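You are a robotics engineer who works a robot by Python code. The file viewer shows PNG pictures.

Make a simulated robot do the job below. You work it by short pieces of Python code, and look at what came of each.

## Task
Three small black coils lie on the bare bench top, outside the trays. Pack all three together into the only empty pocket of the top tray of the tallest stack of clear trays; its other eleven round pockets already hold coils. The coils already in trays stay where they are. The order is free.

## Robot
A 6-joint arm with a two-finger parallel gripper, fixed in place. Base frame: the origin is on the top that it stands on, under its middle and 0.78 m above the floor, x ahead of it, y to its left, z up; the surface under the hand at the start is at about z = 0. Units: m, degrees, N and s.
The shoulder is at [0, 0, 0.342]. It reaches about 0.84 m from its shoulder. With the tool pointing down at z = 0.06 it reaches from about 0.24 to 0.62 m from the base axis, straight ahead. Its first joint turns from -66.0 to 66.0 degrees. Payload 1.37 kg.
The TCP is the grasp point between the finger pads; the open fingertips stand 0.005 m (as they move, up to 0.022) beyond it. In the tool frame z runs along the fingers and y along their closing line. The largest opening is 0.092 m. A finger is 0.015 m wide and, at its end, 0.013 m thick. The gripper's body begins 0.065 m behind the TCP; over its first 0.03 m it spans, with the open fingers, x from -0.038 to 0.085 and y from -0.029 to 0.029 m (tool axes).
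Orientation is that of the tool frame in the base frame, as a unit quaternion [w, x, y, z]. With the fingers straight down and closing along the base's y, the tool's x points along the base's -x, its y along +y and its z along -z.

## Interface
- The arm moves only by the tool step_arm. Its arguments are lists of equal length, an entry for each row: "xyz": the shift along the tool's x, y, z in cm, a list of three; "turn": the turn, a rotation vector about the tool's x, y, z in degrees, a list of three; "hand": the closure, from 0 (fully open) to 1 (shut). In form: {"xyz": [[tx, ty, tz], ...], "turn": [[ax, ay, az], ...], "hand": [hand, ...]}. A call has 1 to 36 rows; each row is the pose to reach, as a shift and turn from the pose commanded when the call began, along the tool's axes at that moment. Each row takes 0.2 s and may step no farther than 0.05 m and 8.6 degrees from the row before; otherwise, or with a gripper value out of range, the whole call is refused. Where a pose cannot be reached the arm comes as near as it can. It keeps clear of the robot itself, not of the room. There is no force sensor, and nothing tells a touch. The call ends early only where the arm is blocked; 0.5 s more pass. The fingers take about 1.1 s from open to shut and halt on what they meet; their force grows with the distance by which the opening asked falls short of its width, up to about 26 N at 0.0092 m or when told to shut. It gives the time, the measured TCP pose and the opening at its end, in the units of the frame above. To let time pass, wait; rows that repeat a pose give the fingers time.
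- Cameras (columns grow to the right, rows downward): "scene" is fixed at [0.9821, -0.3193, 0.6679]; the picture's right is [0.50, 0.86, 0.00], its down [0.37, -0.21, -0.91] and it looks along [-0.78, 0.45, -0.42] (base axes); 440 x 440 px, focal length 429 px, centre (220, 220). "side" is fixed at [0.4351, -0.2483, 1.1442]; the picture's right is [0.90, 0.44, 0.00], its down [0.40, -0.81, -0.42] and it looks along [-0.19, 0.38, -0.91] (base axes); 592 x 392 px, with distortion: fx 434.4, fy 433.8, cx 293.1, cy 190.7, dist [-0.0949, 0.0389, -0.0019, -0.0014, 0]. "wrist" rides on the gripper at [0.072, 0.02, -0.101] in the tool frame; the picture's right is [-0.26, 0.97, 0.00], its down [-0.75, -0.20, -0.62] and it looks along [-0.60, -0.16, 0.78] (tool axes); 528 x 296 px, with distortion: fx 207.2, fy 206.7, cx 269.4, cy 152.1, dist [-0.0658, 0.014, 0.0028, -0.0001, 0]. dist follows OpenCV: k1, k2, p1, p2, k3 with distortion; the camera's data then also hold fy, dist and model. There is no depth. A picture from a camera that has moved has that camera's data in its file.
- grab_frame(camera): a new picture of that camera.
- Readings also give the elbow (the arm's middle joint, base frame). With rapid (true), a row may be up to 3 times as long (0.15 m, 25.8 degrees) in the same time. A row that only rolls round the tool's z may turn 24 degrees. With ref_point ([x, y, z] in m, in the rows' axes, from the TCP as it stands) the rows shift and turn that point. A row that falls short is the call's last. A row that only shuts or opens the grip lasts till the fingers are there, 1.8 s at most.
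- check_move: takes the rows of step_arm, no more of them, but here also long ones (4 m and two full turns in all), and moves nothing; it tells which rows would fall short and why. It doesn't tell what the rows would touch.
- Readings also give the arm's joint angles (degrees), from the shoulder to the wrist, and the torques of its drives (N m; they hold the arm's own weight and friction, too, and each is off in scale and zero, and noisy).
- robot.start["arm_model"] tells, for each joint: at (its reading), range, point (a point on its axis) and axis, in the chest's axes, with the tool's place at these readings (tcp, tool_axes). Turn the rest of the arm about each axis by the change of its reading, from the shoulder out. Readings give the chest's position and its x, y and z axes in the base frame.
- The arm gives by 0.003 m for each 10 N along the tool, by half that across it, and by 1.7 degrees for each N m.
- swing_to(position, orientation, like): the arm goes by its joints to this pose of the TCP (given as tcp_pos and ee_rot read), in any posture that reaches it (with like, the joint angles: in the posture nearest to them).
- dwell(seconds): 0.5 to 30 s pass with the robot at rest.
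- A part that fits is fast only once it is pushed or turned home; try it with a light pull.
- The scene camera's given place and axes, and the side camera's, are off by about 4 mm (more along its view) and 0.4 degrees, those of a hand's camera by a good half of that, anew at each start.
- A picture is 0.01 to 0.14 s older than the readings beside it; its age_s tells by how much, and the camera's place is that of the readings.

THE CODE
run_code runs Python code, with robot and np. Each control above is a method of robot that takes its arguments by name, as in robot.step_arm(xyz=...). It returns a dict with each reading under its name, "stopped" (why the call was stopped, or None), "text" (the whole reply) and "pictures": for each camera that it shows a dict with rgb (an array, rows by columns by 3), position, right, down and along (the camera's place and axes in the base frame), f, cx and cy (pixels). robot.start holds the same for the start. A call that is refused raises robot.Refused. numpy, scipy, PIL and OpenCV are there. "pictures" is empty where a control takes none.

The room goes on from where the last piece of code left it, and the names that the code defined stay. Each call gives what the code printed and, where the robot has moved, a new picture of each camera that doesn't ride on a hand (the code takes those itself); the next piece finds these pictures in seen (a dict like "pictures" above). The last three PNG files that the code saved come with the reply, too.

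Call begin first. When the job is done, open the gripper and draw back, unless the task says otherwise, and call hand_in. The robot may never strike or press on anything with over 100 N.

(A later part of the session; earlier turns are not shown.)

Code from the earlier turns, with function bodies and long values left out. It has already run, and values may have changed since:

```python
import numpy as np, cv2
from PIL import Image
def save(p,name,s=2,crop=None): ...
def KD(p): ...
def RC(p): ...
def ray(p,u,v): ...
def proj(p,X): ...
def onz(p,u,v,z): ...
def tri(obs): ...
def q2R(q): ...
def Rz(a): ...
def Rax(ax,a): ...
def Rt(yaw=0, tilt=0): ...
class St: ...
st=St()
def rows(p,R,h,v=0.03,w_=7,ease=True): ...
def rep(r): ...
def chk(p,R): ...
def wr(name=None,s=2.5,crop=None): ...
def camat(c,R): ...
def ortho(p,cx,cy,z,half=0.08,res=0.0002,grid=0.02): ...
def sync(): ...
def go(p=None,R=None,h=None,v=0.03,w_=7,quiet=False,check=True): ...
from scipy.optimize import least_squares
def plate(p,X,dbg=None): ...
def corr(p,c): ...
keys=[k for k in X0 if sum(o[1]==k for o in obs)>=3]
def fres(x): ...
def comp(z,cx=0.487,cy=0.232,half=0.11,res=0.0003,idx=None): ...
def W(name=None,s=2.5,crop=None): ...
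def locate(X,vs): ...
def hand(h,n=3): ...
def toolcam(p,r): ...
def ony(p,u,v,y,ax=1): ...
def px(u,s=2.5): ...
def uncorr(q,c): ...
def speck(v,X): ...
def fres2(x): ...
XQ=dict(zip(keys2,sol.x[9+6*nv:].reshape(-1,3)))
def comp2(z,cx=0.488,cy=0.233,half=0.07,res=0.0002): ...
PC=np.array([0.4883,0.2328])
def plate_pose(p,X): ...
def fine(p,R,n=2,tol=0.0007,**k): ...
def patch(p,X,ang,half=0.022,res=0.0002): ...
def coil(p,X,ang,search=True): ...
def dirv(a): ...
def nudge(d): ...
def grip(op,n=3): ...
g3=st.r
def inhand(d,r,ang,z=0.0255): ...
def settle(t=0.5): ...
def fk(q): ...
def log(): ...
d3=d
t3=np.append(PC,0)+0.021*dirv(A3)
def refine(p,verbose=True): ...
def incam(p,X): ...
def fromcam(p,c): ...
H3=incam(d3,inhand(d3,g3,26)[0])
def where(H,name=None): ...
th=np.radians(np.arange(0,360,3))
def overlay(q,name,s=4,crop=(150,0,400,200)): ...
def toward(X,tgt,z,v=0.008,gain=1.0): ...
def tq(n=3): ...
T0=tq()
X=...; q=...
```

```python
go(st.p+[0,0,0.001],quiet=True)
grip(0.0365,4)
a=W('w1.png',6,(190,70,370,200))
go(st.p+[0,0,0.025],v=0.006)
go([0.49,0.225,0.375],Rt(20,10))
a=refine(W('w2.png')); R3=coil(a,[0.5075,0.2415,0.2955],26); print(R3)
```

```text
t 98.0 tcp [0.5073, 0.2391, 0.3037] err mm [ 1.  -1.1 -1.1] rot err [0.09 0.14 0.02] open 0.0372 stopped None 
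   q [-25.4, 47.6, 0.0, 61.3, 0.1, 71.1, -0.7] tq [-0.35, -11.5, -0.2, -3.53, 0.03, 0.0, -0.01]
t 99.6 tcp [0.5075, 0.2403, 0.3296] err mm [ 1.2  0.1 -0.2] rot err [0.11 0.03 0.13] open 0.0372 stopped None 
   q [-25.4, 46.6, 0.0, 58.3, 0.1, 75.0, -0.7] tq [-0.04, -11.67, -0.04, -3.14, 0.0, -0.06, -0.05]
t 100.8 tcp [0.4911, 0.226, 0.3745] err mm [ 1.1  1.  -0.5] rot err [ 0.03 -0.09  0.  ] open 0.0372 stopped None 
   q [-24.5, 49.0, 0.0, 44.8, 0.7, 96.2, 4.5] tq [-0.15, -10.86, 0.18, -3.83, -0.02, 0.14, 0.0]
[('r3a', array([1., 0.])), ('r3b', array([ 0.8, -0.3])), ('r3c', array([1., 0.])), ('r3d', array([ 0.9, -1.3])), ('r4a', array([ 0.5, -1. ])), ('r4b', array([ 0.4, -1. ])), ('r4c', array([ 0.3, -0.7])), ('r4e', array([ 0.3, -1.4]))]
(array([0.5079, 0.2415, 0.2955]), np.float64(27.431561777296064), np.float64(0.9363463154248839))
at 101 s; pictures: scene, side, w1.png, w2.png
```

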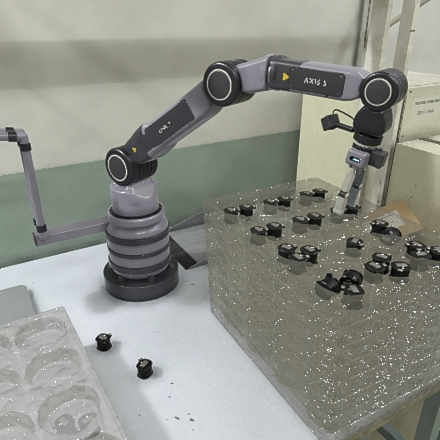

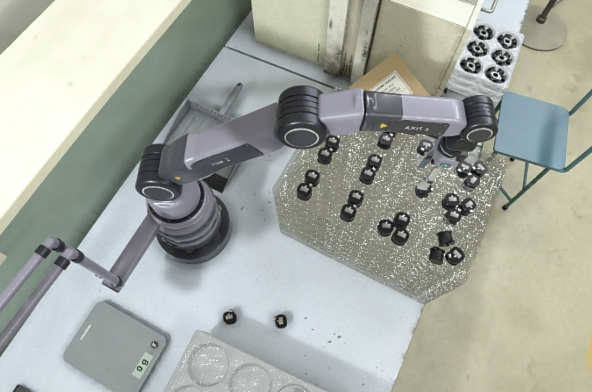

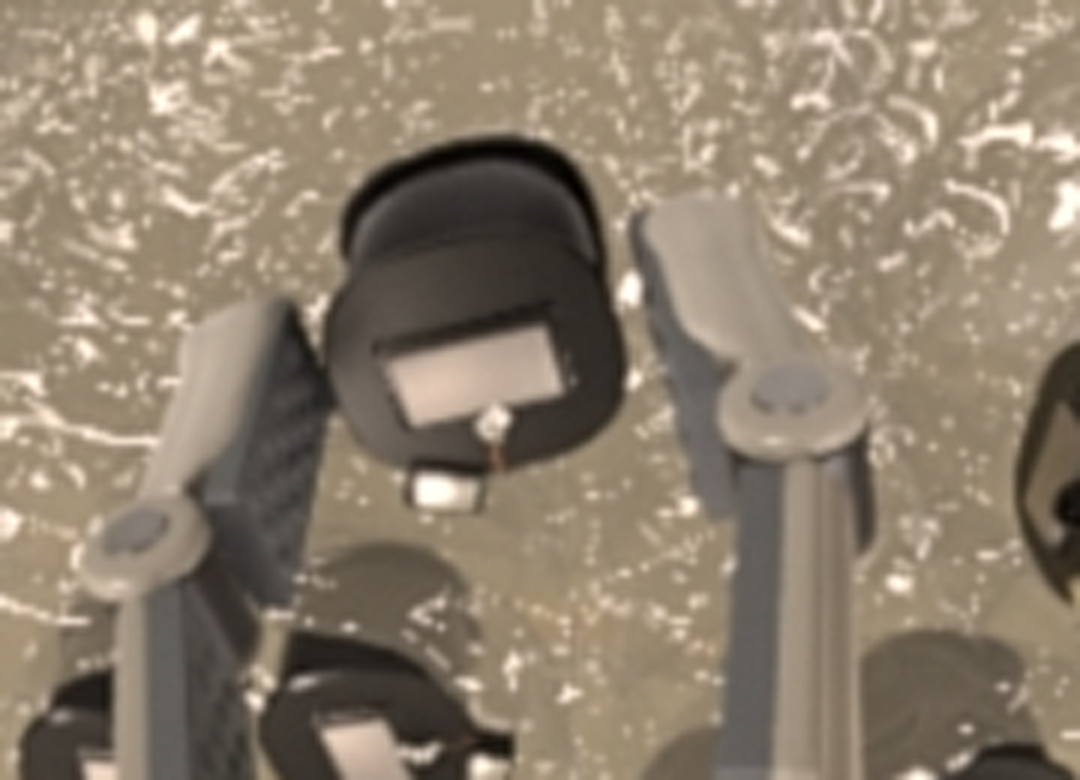

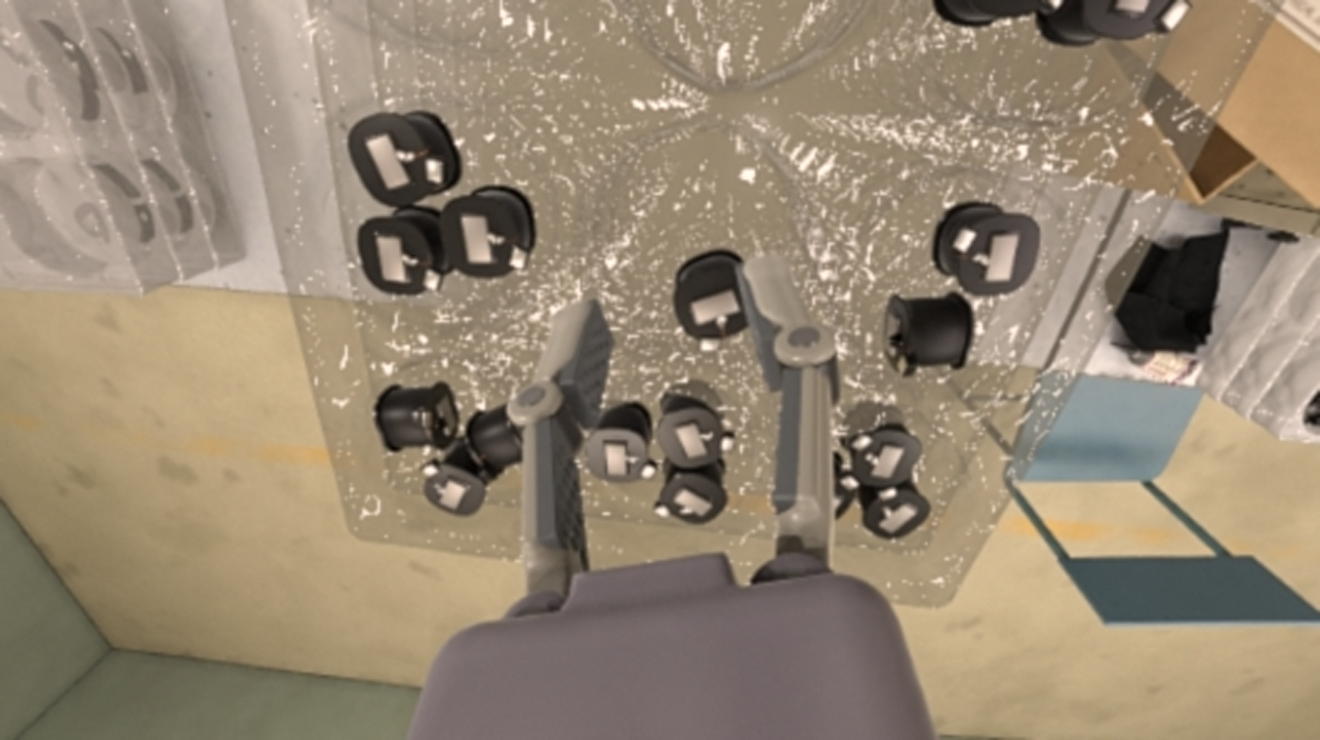

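```python
go([0.42,0.10,0.39],Rt(26,0),quiet=True)
go([0.36,-0.06,0.38],Rt(31,0),h=0.45,quiet=True)
go([0.335,-0.115,0.20],Rt(31,0),quiet=True)
go([0.333,-0.119,0.12],Rt(31,0),v=0.02)
b=W(); Pb,yb,qq=coil(b,[0.3315,-0.1195,0.0255],211); print(Pb,yb,qq)
assert qq>0.9
go([0.331,-0.1195,0.07],Rt(31,0),v=0.015)
a=W('w1.png'); Pa,ya,qq=coil(a,Pb,211); print(Pa,ya,qq,fk(st.r['joint angles'])[0])
```

```text
t 108.4 tcp [0.3344, -0.1187, 0.1199] err mm [ 1.4  0.3 -0.1] rot err [ 0.19  0.17 -0.26] open 0.0507 stopped None 
   q [19.7, 43.1, 0.0, 125.0, 0.7, 12.1, -51.1] tq [-0.35, -8.87, 0.08, -1.26, -0.05, -0.05, 0.06]
[ 0.3309 -0.1194  0.0255] 211.52504222476514 0.9673941306018411
t 110.1 tcp [0.331, -0.119, 0.0688] err mm [ 0.   0.5 -1.2] rot err [ 0.19  0.17 -0.26] open 0.0507 stopped None 
   q [19.9, 51.5, 0.0, 123.9, 1.7, 4.9, -52.3] tq [0.15, -8.83, 0.04, -1.11, 0.01, -0.06, -0.01]
[ 0.3324 -0.1186  0.0255] 210.99548034081383 0.9397958117158752 [ 0.3306 -0.1191  0.0691]
at 110 s; pictures: scene, side, w1.png
```

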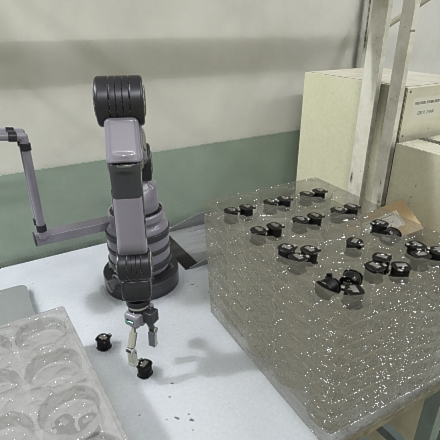

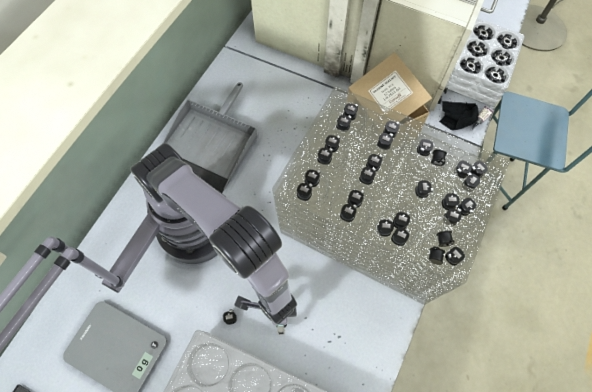

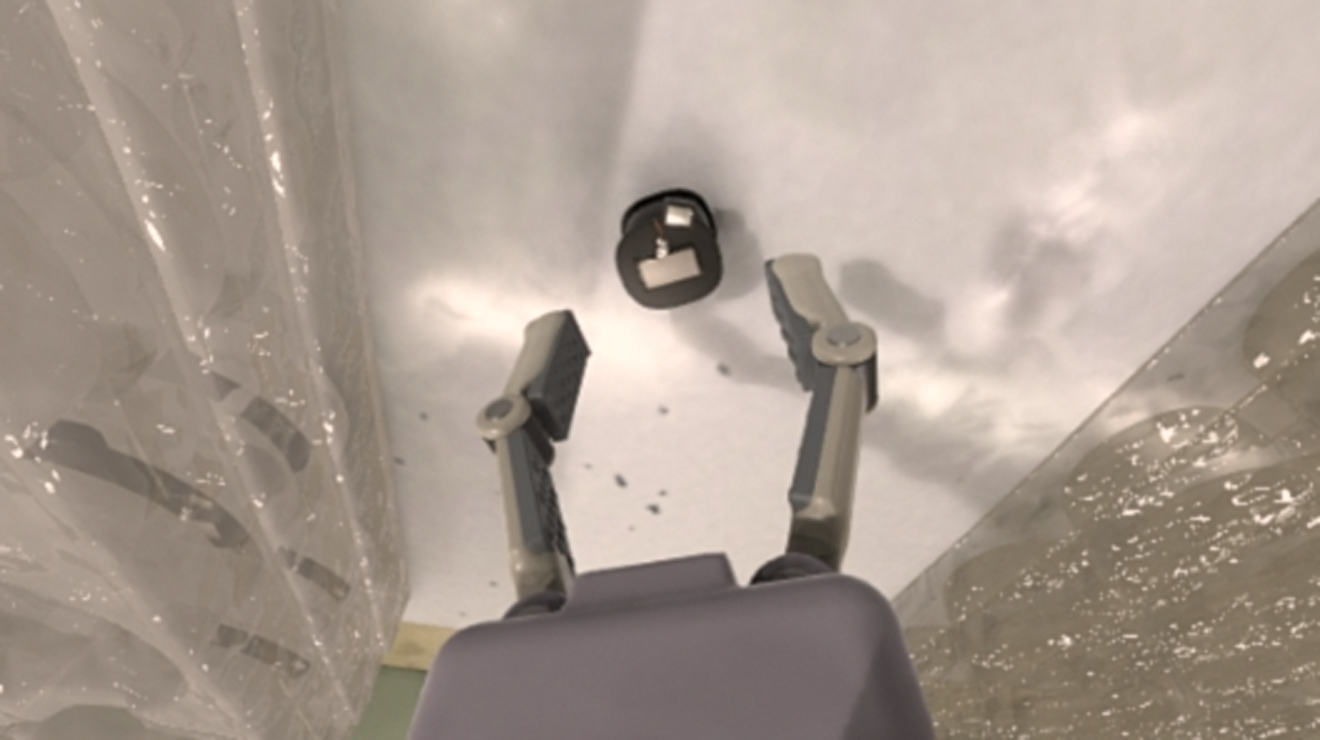

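```python
go([0.3326,-0.119,0.037],Rt(31,0),v=0.008)
d=W(); Pd,yd,qq=coil(d,Pb,211); f=fk(st.r['joint angles'])[0]; print(Pd,yd,qq,f,'coil-tcp in tool',st.R.T@(Pd-f))
off=st.R.T@(Pd-f)
assert qq>0.75 and abs(off[0])<0.0035 and abs(off[1])<0.003
grip(0.037,2); grip(0.024,4); g2=st.r
d2=W('w1.png',6,(190,70,370,200)); ih=inhand(d2,g2,211); print(ih,fk(g2['joint angles'])[0]); H2=incam(d2,ih[0]); print(H2,H3)
go(st.p+[0,0,0.04],v=0.012)
e=W('w2.png',6,(190,70,370,200))
```

```text
t 111.8 tcp [0.3321, -0.1189, 0.0366] err mm [-0.5  0.1 -0.4] rot err [ 0.19  0.17 -0.26] open 0.0507 stopped None 
   q [19.6, 57.1, 0.0, 121.5, 4.3, 1.6, -54.6] tq [-0.47, -9.19, 0.12, -1.01, 0.05, -0.06, -0.02]
[ 0.3316 -0.1186  0.0255] 211.8980524051576 0.8422957916901105 [ 0.3338 -0.1184  0.0364] coil-tcp in tool [0.0021 0.0009 0.0109]
t 112.5 tcp [0.3321, -0.1189, 0.0365] err mm [-0.5  0.1 -0.5] rot err [0.19 0.17 0.21] open 0.0369 stopped None 
   q [19.6, 57.1, 0.0, 121.5, 4.0, 1.6, -54.8] tq [-0.25, -9.5, 0.03, -0.91, 0.02, -0.01, 0.01]
t 113.9 tcp [0.3321, -0.1189, 0.0366] err mm [-0.5  0.1 -0.4] rot err [0.27 0.31 0.21] open 0.0322 stopped None 
   q [19.6, 57.1, 0.0, 121.5, 4.1, 1.7, -54.9] tq [-0.37, -9.42, 0.03, -1.09, 0.0, -0.05, 0.01]
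(array([ 0.3304, -0.1182,  0.0255]), np.float64(212.47976471256138), np.float64(0.8688490014613488), array([0.001 , 0.0014, 0.0111])) [ 0.3335 -0.1182  0.0364]
[-0.0014 -0.0157  0.1294] [-0.0005 -0.0126  0.1306]
t 115.6 tcp [0.3324, -0.1163, 0.0766] err mm [-0.2  2.7 -0.4] rot err [0.19 0.17 0.21] open 0.0322 stopped None 
   q [19.5, 50.1, 0.0, 124.1, 1.1, 6.0, -51.7] tq [0.14, -9.51, -0.03, -1.0, 0.0, 0.06, -0.04]
at 116 s; pictures: scene, side, w1.png, w2.png
```

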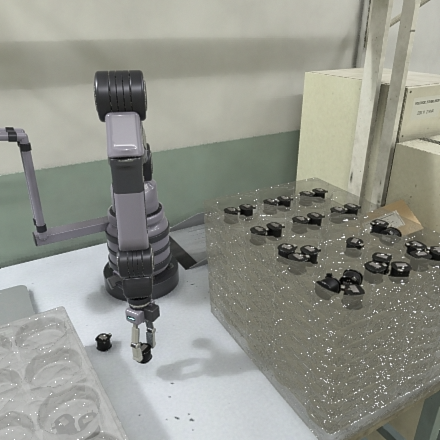

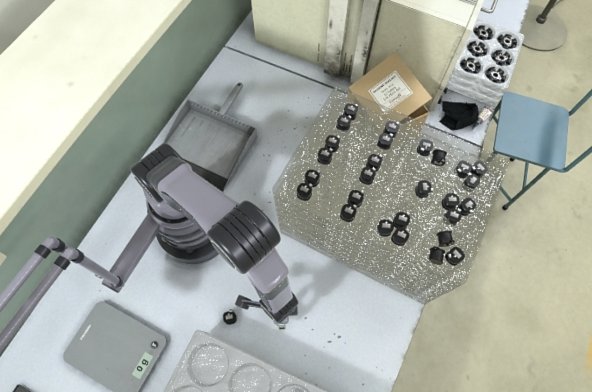

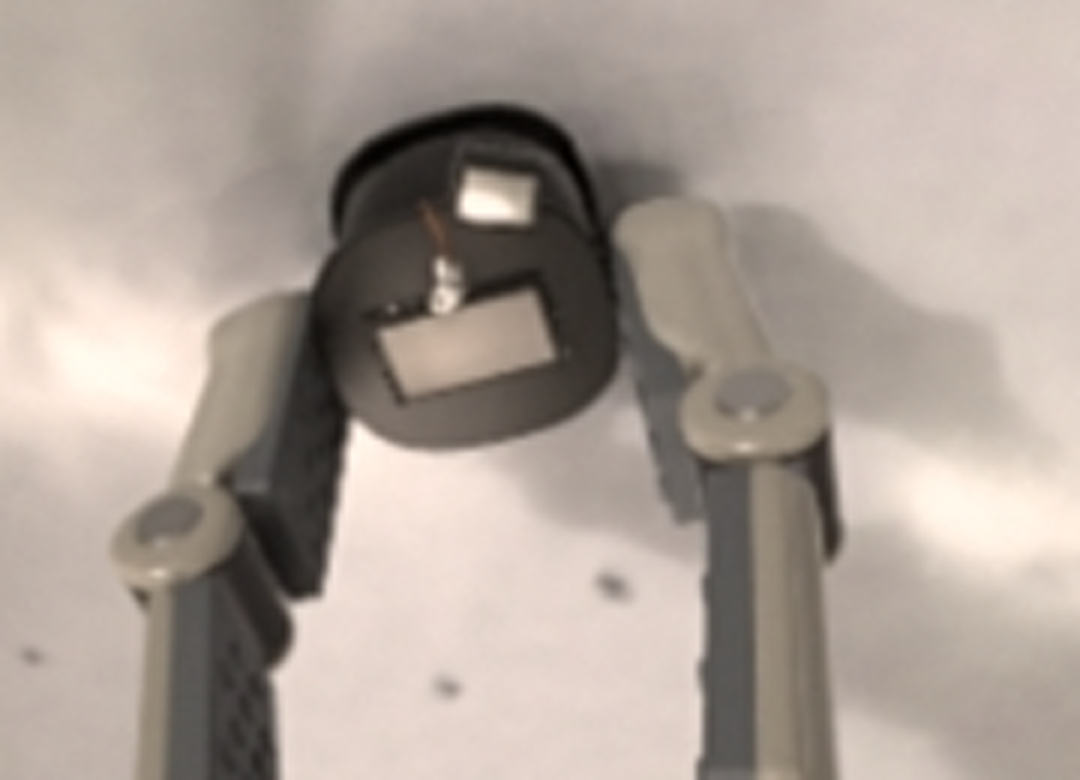

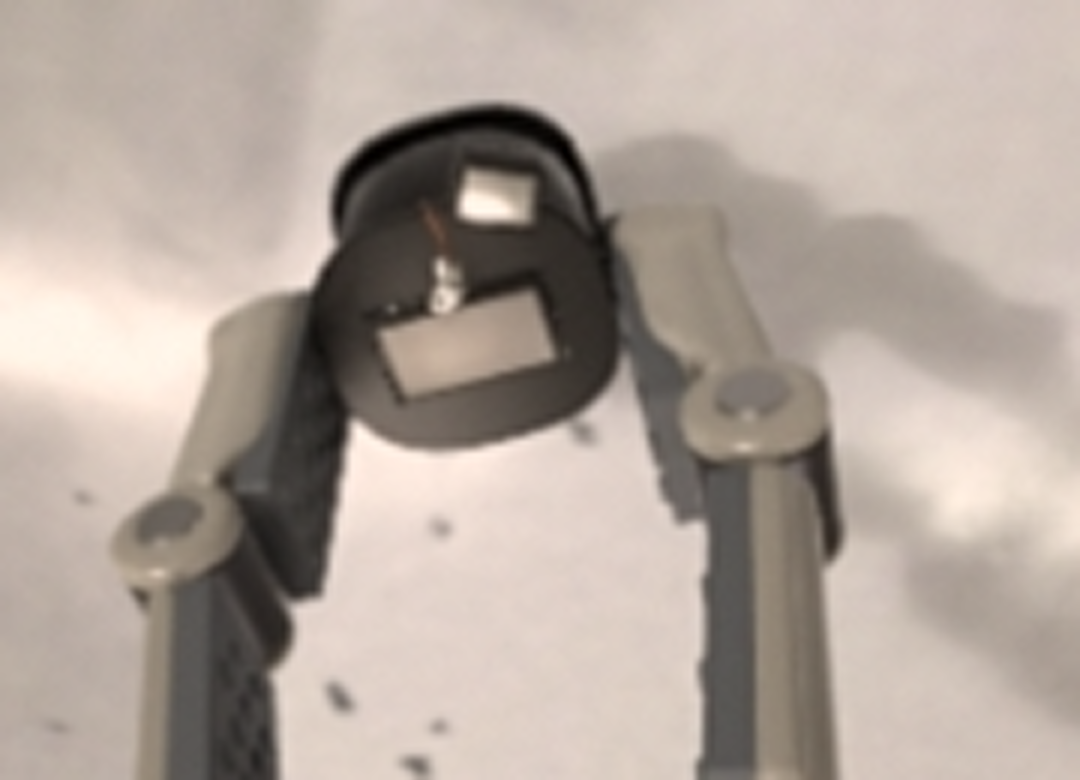

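```python
go([0.35,-0.08,0.22],Rt(31,0),quiet=True)
go([0.37,-0.04,0.39],Rt(45,0),quiet=True)
go([0.44,0.13,0.39],Rt(70,0),quiet=True)
t2=np.append(PC,0)+0.0215*dirv(264)
c=t2+0.002*dirv(84)
go([c[0],c[1],0.385],Rt(84,0),quiet=True)
X,q=where(H2); print('first coil',coil(q,R3[0],26))
go([c[0],c[1],0.35],Rt(84,0),v=0.015)
X,q=where(H2); print('first coil',coil(q,R3[0],26),t2); overlay(q,'o1.png',4,(120,0,420,220))
```

```text
[('r2c', array([-2.3,  0.3])), ('r4a', array([-1.5,  0.2])), ('r4c', array([-1.7, -0.1]))]
coil plate [0.4857 0.2117 0.3737] (raw [0.4839 0.2116 0.3743] ) from pocket centre: r 0.0213 at -97.1 deg fk [0.4865 0.2146 0.3841]
first coil (array([0.499 , 0.2496, 0.2955]), np.float64(45.85414719516781), np.float64(0.3871814552146121))
t 124.3 tcp [0.4865, 0.2149, 0.3507] err mm [0.2 1.5 0.7] rot err [-0.17 -0.15 -0.32] open 0.0322 stopped None 
   q [-23.9, 40.2, 0.0, 66.5, -0.3, 73.3, -59.8] tq [-0.35, -10.57, 0.21, -3.52, -0.07, -0.03, 0.01]
[('r2c', array([-1.7,  0.1])), ('r2d', array([-1. , -0.6])), ('r4a', array([-1.5, -0.2])), ('r4b', array([-1.8, -0.9])), ('r4c', array([-1.7, -0.2]))]
coil plate [0.4871 0.2121 0.3396] (raw [0.4858 0.212  0.3393] ) from pocket centre: r 0.0207 at -93.4 deg fk [0.4878 0.2152 0.3504]
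first coil (array([0.5003, 0.2374, 0.2955]), np.float64(88.390612363535), np.float64(0.6486639726833704)) [0.4861 0.2114 0.    ]
at 124 s; pictures: scene, side, o1.png
```

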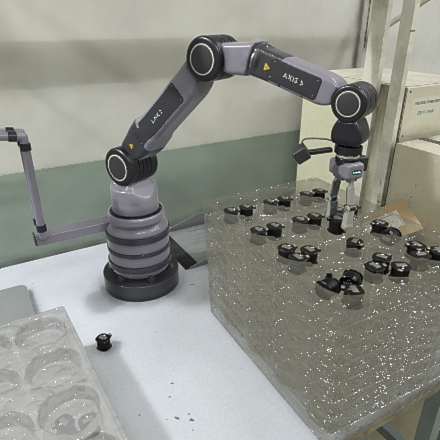

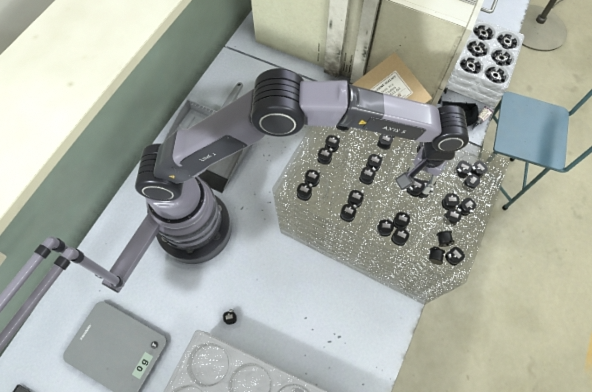

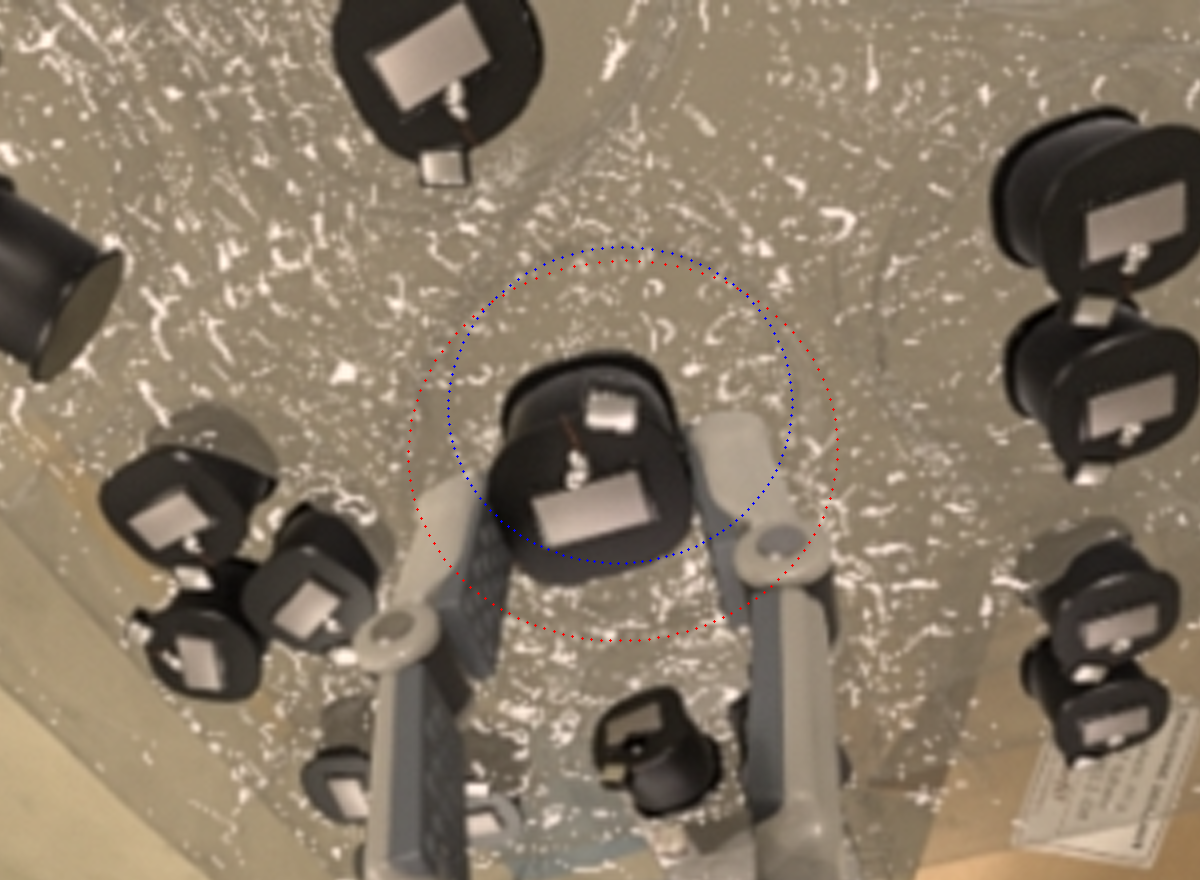

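```python
toward(X,t2,0.327); X,q=where(H2)
toward(X,t2,0.315,v=0.004,gain=0.7); X,q=where(H2); save(q,'w1.png',6,(190,70,370,200))
toward(X,t2,0.301,v=0.004,gain=0.7); X,q=where(H2); overlay(q,'o1.png',4,(120,0,420,220))
print('first coil',coil(q,R3[0],26))
```

```text
t 125.4 tcp [0.4858, 0.2138, 0.3364] err mm [ 0.6  1.1 -1. ] rot err [-0.25 -0.07 -0.32] open 0.0322 stopped None 
   q [-23.9, 40.4, 0.0, 68.9, -0.3, 70.8, -59.8] tq [-0.32, -10.42, 0.01, -3.83, -0.03, 0.03, 0.0]
[('r2c', array([-1.7,  0.7])), ('r2d', array([-1., -0.])), ('r4a', array([-0.8,  0.3])), ('r4b', array([-1. , -0.6])), ('r4c', array([-0.9,  0.3])), ('r4f', array([-1.1, -0.9]))]
coil plate [0.4855 0.2114 0.3264] (raw [0.4846 0.2115 0.3266] ) from pocket centre: r 0.0216 at -97.3 deg fk [0.4859 0.2144 0.3369]
t 126.6 tcp [0.486, 0.2149, 0.3262] err mm [0.4 2.2 0.2] rot err [-0.25 -0.07 -0.32] open 0.0322 stopped None 
   q [-23.9, 40.9, 0.0, 70.2, -0.3, 68.9, -59.7] tq [-0.28, -10.8, 0.01, -3.5, -0.03, -0.09, 0.01]
[('r2c', array([-1.7,  0. ])), ('r2d', array([-0.9, -0.6])), ('r4a', array([-0.9, -0.1])), ('r4c', array([-0.7, -0.1])), ('r4f', array([-1. , -1.2]))]
coil plate [0.4854 0.2114 0.3149] (raw [0.4844 0.2111 0.3151] ) from pocket centre: r 0.0216 at -97.8 deg fk [0.4862 0.2145 0.326 ]
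t 128.1 tcp [0.4873, 0.2136, 0.3111] err mm [ 1.3  0.9 -1. ] rot err [-0.17 -0.15 -0.32] open 0.0322 stopped None 
   q [-23.8, 41.7, 0.0, 71.6, -0.3, 66.7, -59.8] tq [-0.11, -10.53, -0.09, -3.43, 0.0, -0.06, 0.0]
[('r2c', array([-1.5,  1.2])), ('r2d', array([-0.8,  0.5])), ('r4a', array([-0.7,  1.2])), ('r4c', array([-0.3,  1.2])), ('r4f', array([-1.2, -0.2]))]
coil plate [0.4866 0.211  0.3007] (raw [0.4857 0.2118 0.301 ] ) from pocket centre: r 0.0219 at -94.3 deg fk [0.487  0.2139 0.312 ]
first coil (array([0.5078, 0.2408, 0.2955]), np.float64(25.252818510245053), np.float64(0.9117036444635113))
at 128 s; pictures: scene, side, w1.png, o1.png
```

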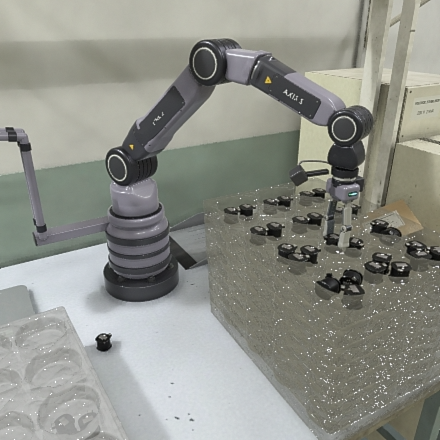

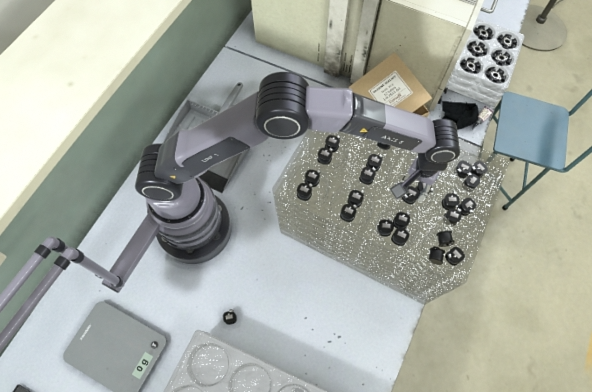

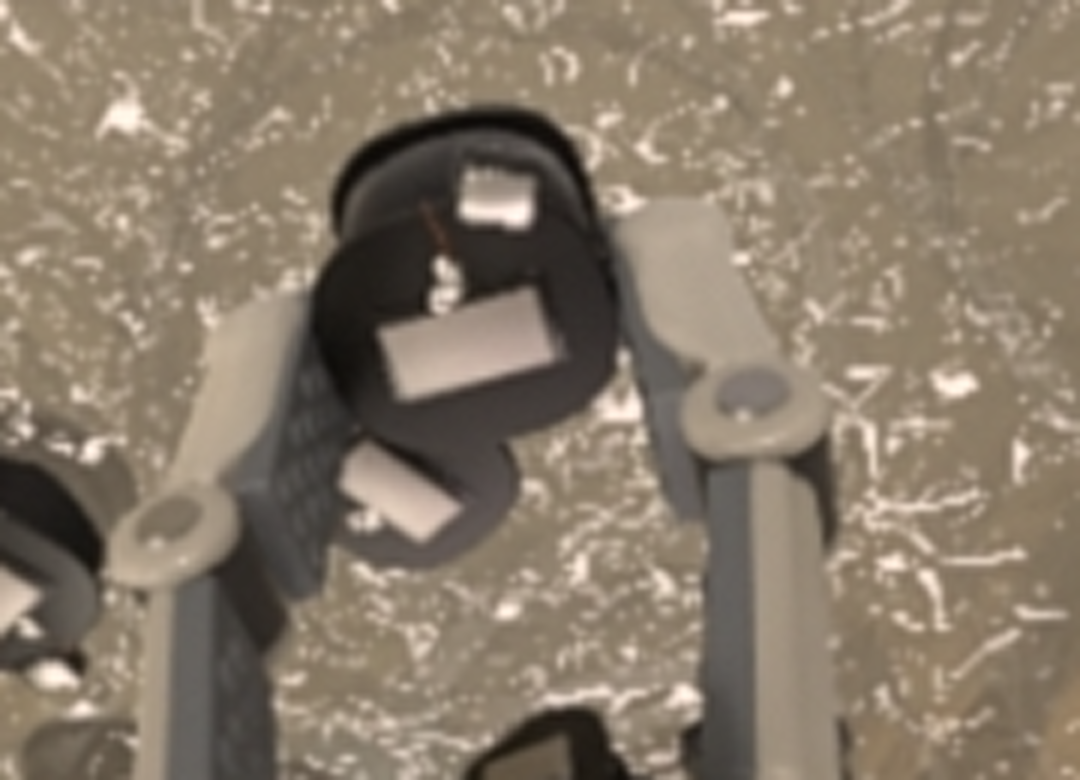

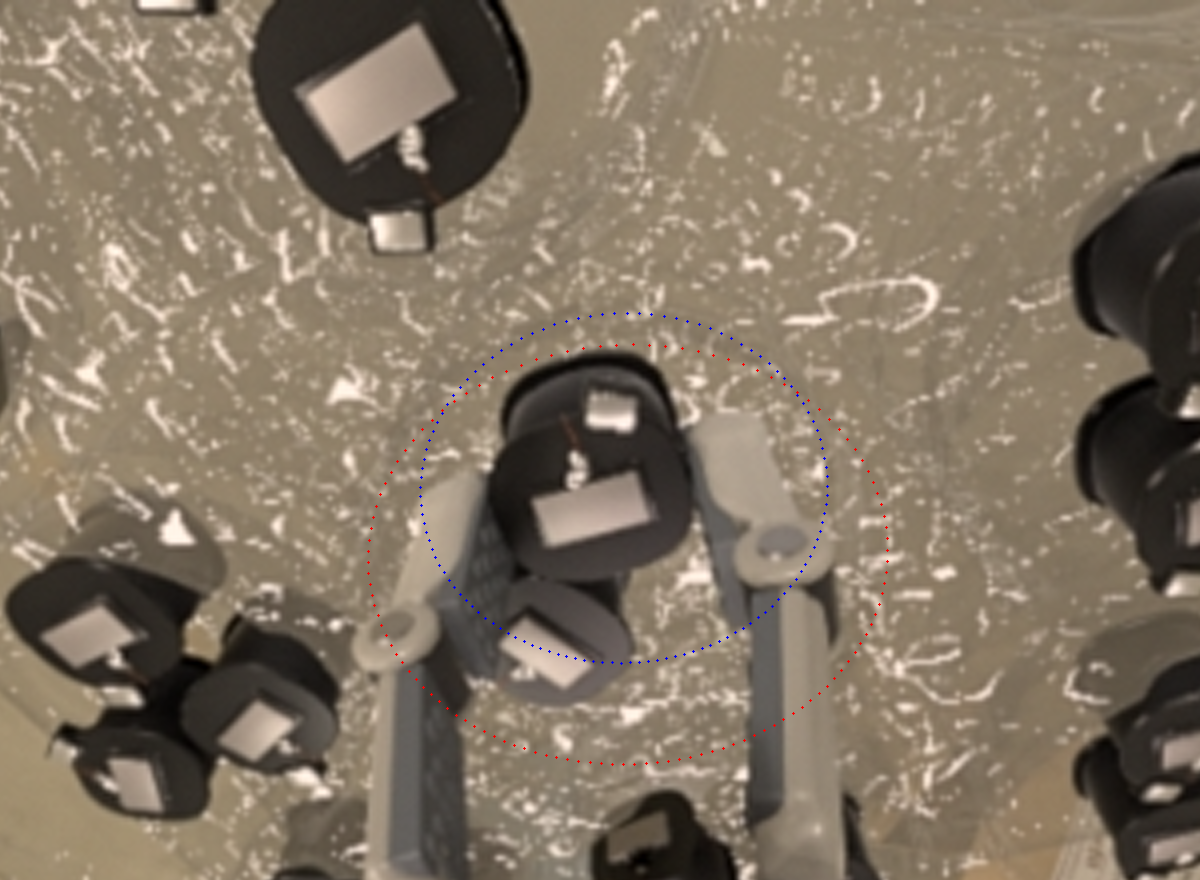

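```python
def touchdown(H,zmin=0.293):
    T0=tq(); 
    for i in range(7):
        go(st.p+[0,0,-0.0015],quiet=True); T=tq(2); f=fk(st.r['joint angles'])[0]
        X=fromcam(refine(W(),False),H); print('cmd z %.4f'%st.p[2],'fk',f,'plate',X,'dT',np.round(T-T0,2))
        if T[1]-T0[1]>0.7 or X[2]<zmin: break
    return X,T[1]-T0[1]
X,dT=touchdown(H2)
assert X[2]<0.2975
go(st.p+[0,0,0.0008],quiet=True)
grip(0.0365,4)
a=W('w1.png',6,(190,70,370,200))
go(st.p+[0,0,0.025],v=0.006)
go([0.48,0.22,0.385],Rt(50,12))
a=refine(W('w2.png')); R3=coil(a,R3[0],26); R2=coil(a,[X[0],X[1],0.2955],264); print(R3,R2)
```

```text
cmd z 0.3106 fk [0.4871 0.214  0.3106] plate [0.4866 0.2111 0.2994] dT [ 0.01 -0.19 -0.15  0.08 -0.01 -0.01 -0.02]
cmd z 0.3091 fk [0.4867 0.2138 0.3082] plate [0.4866 0.2111 0.2973] dT [ 0.03 -0.15 -0.1   0.03 -0.01 -0.01  0.  ]
cmd z 0.3076 fk [0.4868 0.2138 0.3068] plate [0.4865 0.2111 0.2958] dT [ 0.   -0.04 -0.01 -0.02  0.   -0.    0.01]
cmd z 0.3061 fk [0.4872 0.214  0.3054] plate [0.4867 0.2111 0.2942] dT [-0.09 -0.04  0.07  0.18 -0.01 -0.02 -0.01]
cmd z 0.3046 fk [0.486  0.2145 0.3054] plate [0.4858 0.2115 0.2941] dT [-0.3   1.37 -0.02  0.83  0.07  0.06 -0.02]
t 138.7 tcp [0.487, 0.2138, 0.3046] err mm [ 1.   1.1 -0.8] rot err [-0.16  0.01 -0.32] open 0.0361 stopped None 
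   q [-23.8, 42.2, 0.0, 72.3, -0.2, 65.7, -59.9] tq [-0.09, -10.83, 0.07, -3.3, -0.01, -0.02, 0.0]
t 140.5 tcp [0.4878, 0.2134, 0.3277] err mm [ 1.8  0.7 -2.7] rot err [-0.16  0.01 -0.16] open 0.0361 stopped None 
   q [-23.8, 41.0, 0.0, 69.4, -0.2, 69.7, -59.9] tq [0.42, -11.09, 0.3, -3.14, -0.04, -0.06, -0.03]
t 142.5 tcp [0.4809, 0.2218, 0.3849] err mm [ 0.9  1.8 -0.1] rot err [ 0.17 -0.01  0.18] open 0.0361 stopped None 
   q [-26.5, 46.9, 0.0, 47.2, -4.7, 96.8, -23.8] tq [-0.35, -11.45, 0.11, -3.02, -0.04, 0.08, -0.05]
[('r2d', array([-0.3,  0.5])), ('r2e', array([-0.1,  0.3])), ('r2f', array([-0. ,  0.2])), ('r3b', array([-0.5,  0.1])), ('r3c', array([-0.3,  0.1])), ('r3d', array([-0.4,  0.3])), ('r4d', array([-0.6,  0.4])), ('r4f', array([-0.6,  0.4]))]
(array([0.5074, 0.2418, 0.2955]), np.float64(24.7715471685019), np.float64(0.9866520629495703)) (array([0.4859, 0.2116, 0.2955]), np.float64(263.8518820764397), np.float64(0.9820588761282686))
at 143 s; pictures: scene, side, w1.png, w2.png
```

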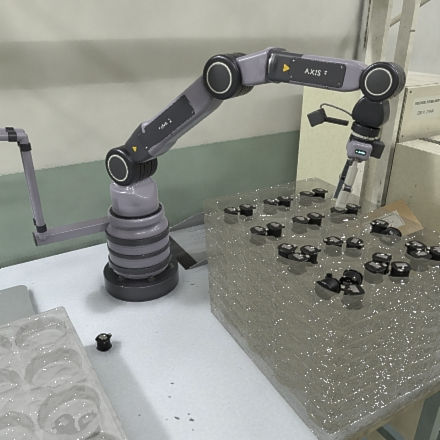

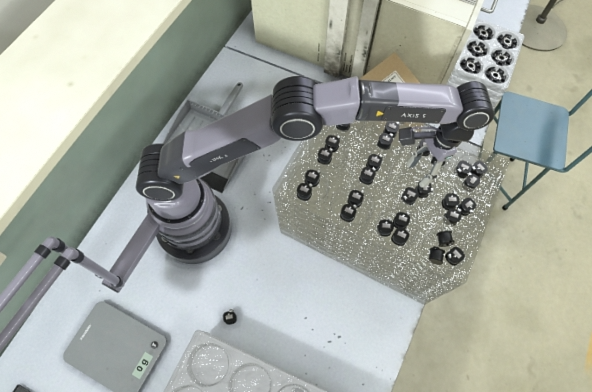

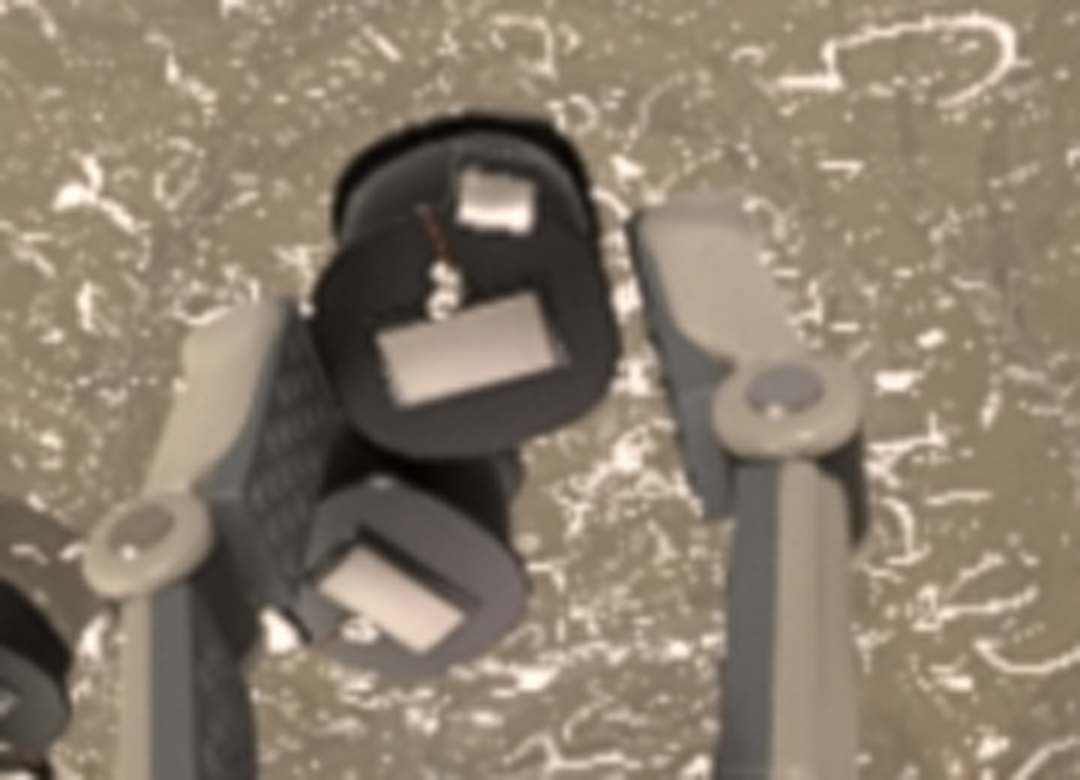

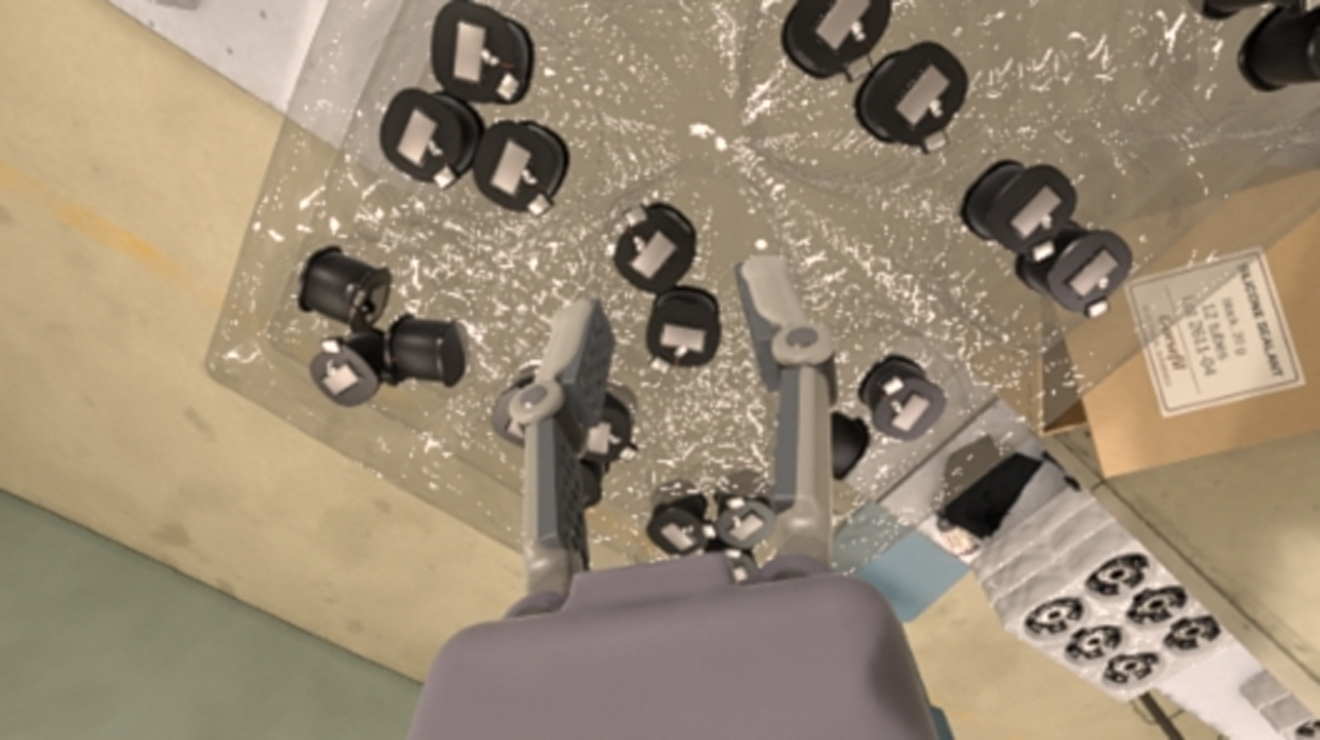

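```python
go([0.42,0.10,0.39],Rt(20,0),quiet=True)
go([0.33,-0.08,0.38],Rt(-20,0),h=0.47,quiet=True)
go([0.215,-0.165,0.24],Rt(-50,0),quiet=True)
go([0.21,-0.168,0.15],Rt(-50,0),v=0.02)
b=W('w1.png'); Pb,yb,qq=coil(b,[0.2098,-0.1694,0.0255],130); print(Pb,yb,qq)
chk([0.2105,-0.170,0.037],Rt(-50,0))
Image.fromarray(np.hstack([ortho(b,0.22,-0.22,z,0.07,0.0002) for z in (0.0,0.118)])).save('o1.png')
```

```text
t 150.4 tcp [0.2094, -0.1684, 0.1511] err mm [-0.6 -0.4  1.1] rot err [ 0.21 -0.1  -0.05] open 0.0493 stopped None 
   q [38.7, 33.5, 0.0, 143.4, 1.5, 3.2, 9.7] tq [-0.09, -6.96, 0.15, -1.12, 0.03, -0.04, -0.02]
[ 0.2115 -0.1699  0.0255] 126.42456703206938 0.9576069482258118
every row is in reach
at 150 s; pictures: scene, side, w1.png, o1.png
```

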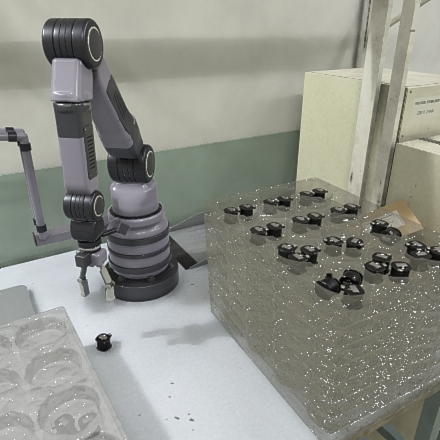

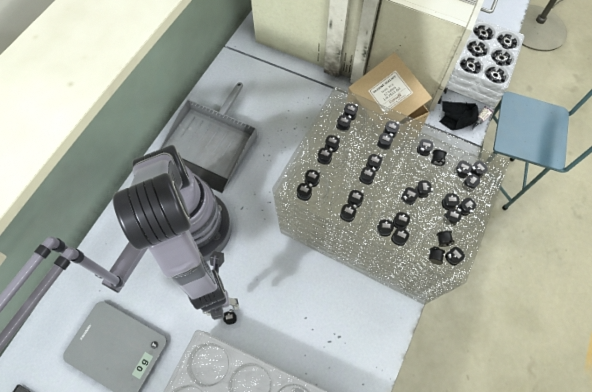

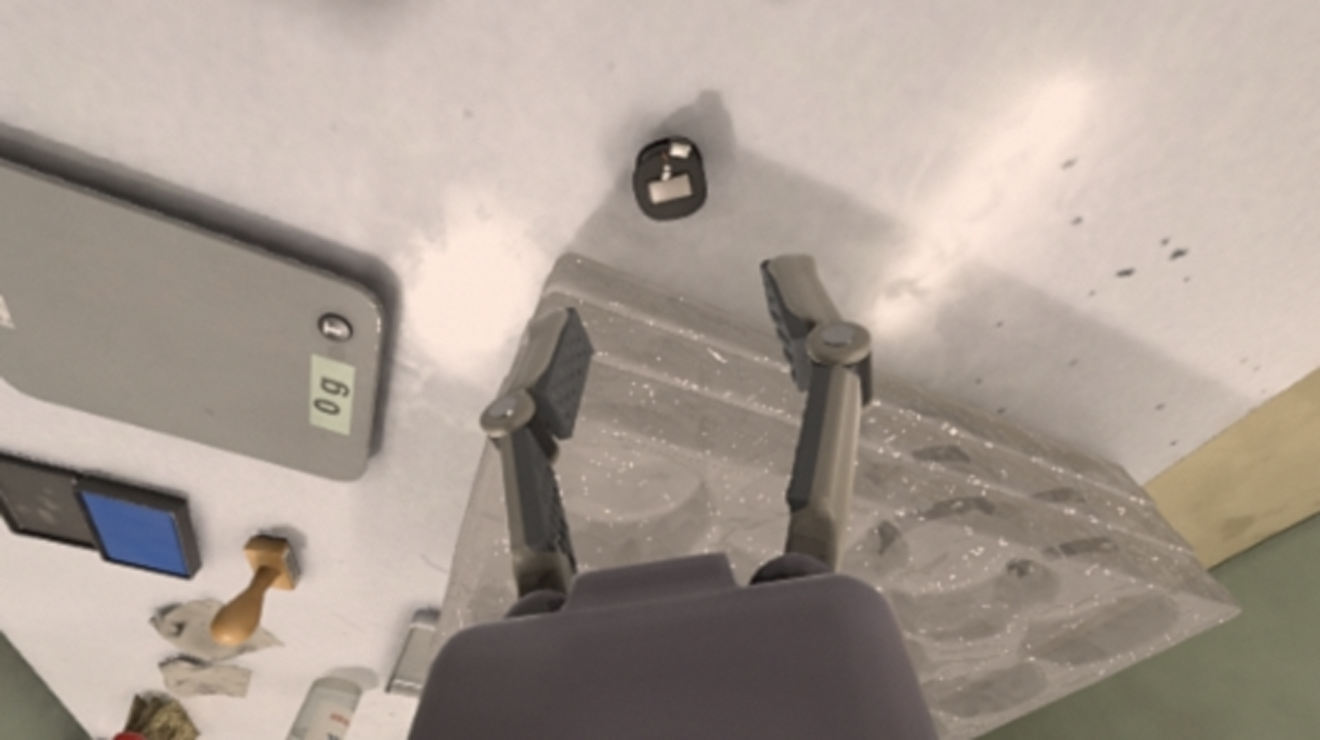

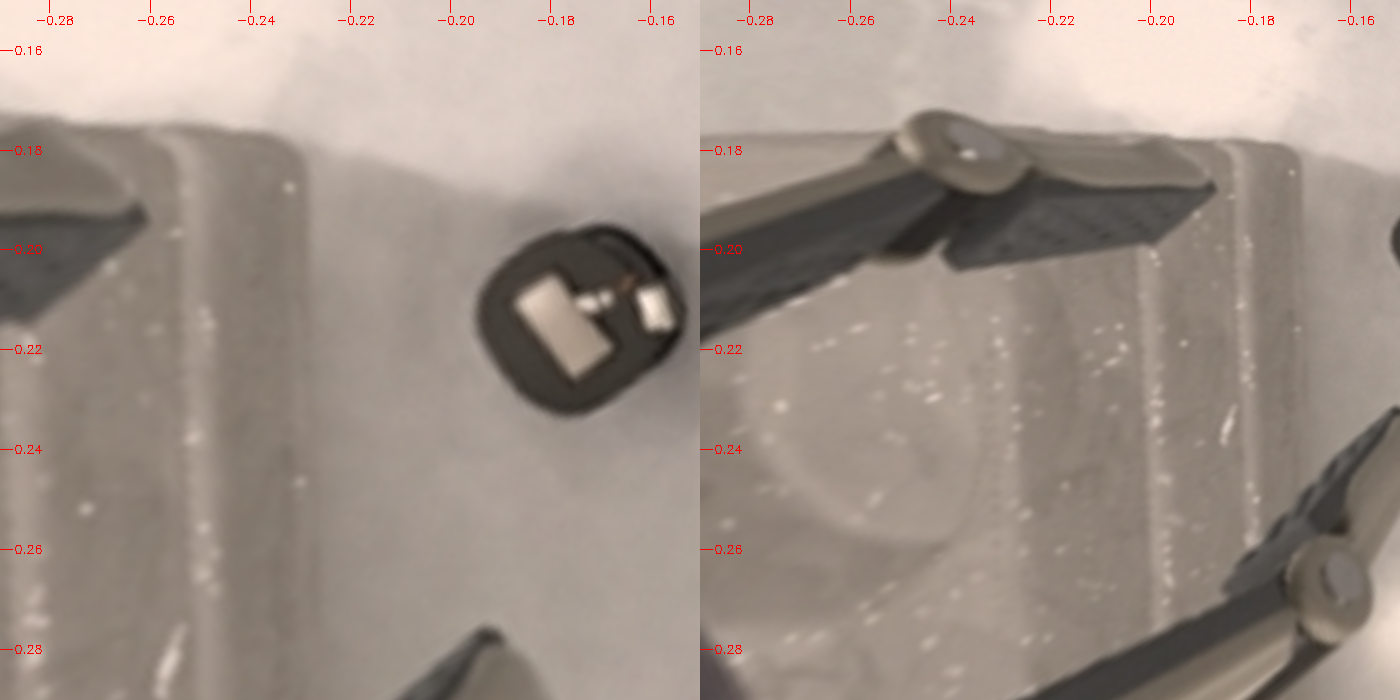

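```python
go([0.2108,-0.1695,0.095],Rt(-51.5,0),v=0.012)
a=W(); Pa,ya,qq=coil(a,Pb,128.5); print(Pa,ya,qq,fk(st.r['joint angles'])[0])
assert qq>0.85 and np.linalg.norm(Pa-Pb)<0.004
go([0.2108,-0.1698,0.062],Rt(-51.5,0),v=0.008)
a=W('w1.png'); Pa,ya,qq=coil(a,Pb,128.5); print(Pa,ya,qq,fk(st.r['joint angles'])[0])
s2=robot.grab_frame(camera='scene')['pictures']['scene']
save(s2,'b.png',6,(30,240,170,380))
```

```text
t 152.2 tcp [0.2114, -0.17, 0.0959] err mm [ 0.6 -0.5  0.9] rot err [0.1  0.21 0.21] open 0.0493 stopped None 
   q [38.5, 45.3, 0.0, 141.9, 0.2, -7.0, 12.6] tq [-0.19, -7.42, -0.17, -0.14, -0.01, -0.08, 0.0]
[ 0.2109 -0.1707  0.0255] 125.46211299701389 0.9491333669551639 [ 0.2116 -0.1684  0.0953]
t 153.7 tcp [0.2113, -0.1692, 0.063] err mm [0.5 0.6 1. ] rot err [0.1  0.21 0.21] open 0.0493 stopped None 
   q [38.8, 52.2, 0.0, 140.3, 0.1, -12.2, 12.4] tq [-0.41, -8.48, 0.06, -0.24, -0.03, -0.05, 0.02]
[ 0.2103 -0.17    0.0255] 125.6226376567939 0.9556067259835027 [ 0.2101 -0.169   0.0621]
at 154 s; pictures: scene, side, w1.png, b.png
```

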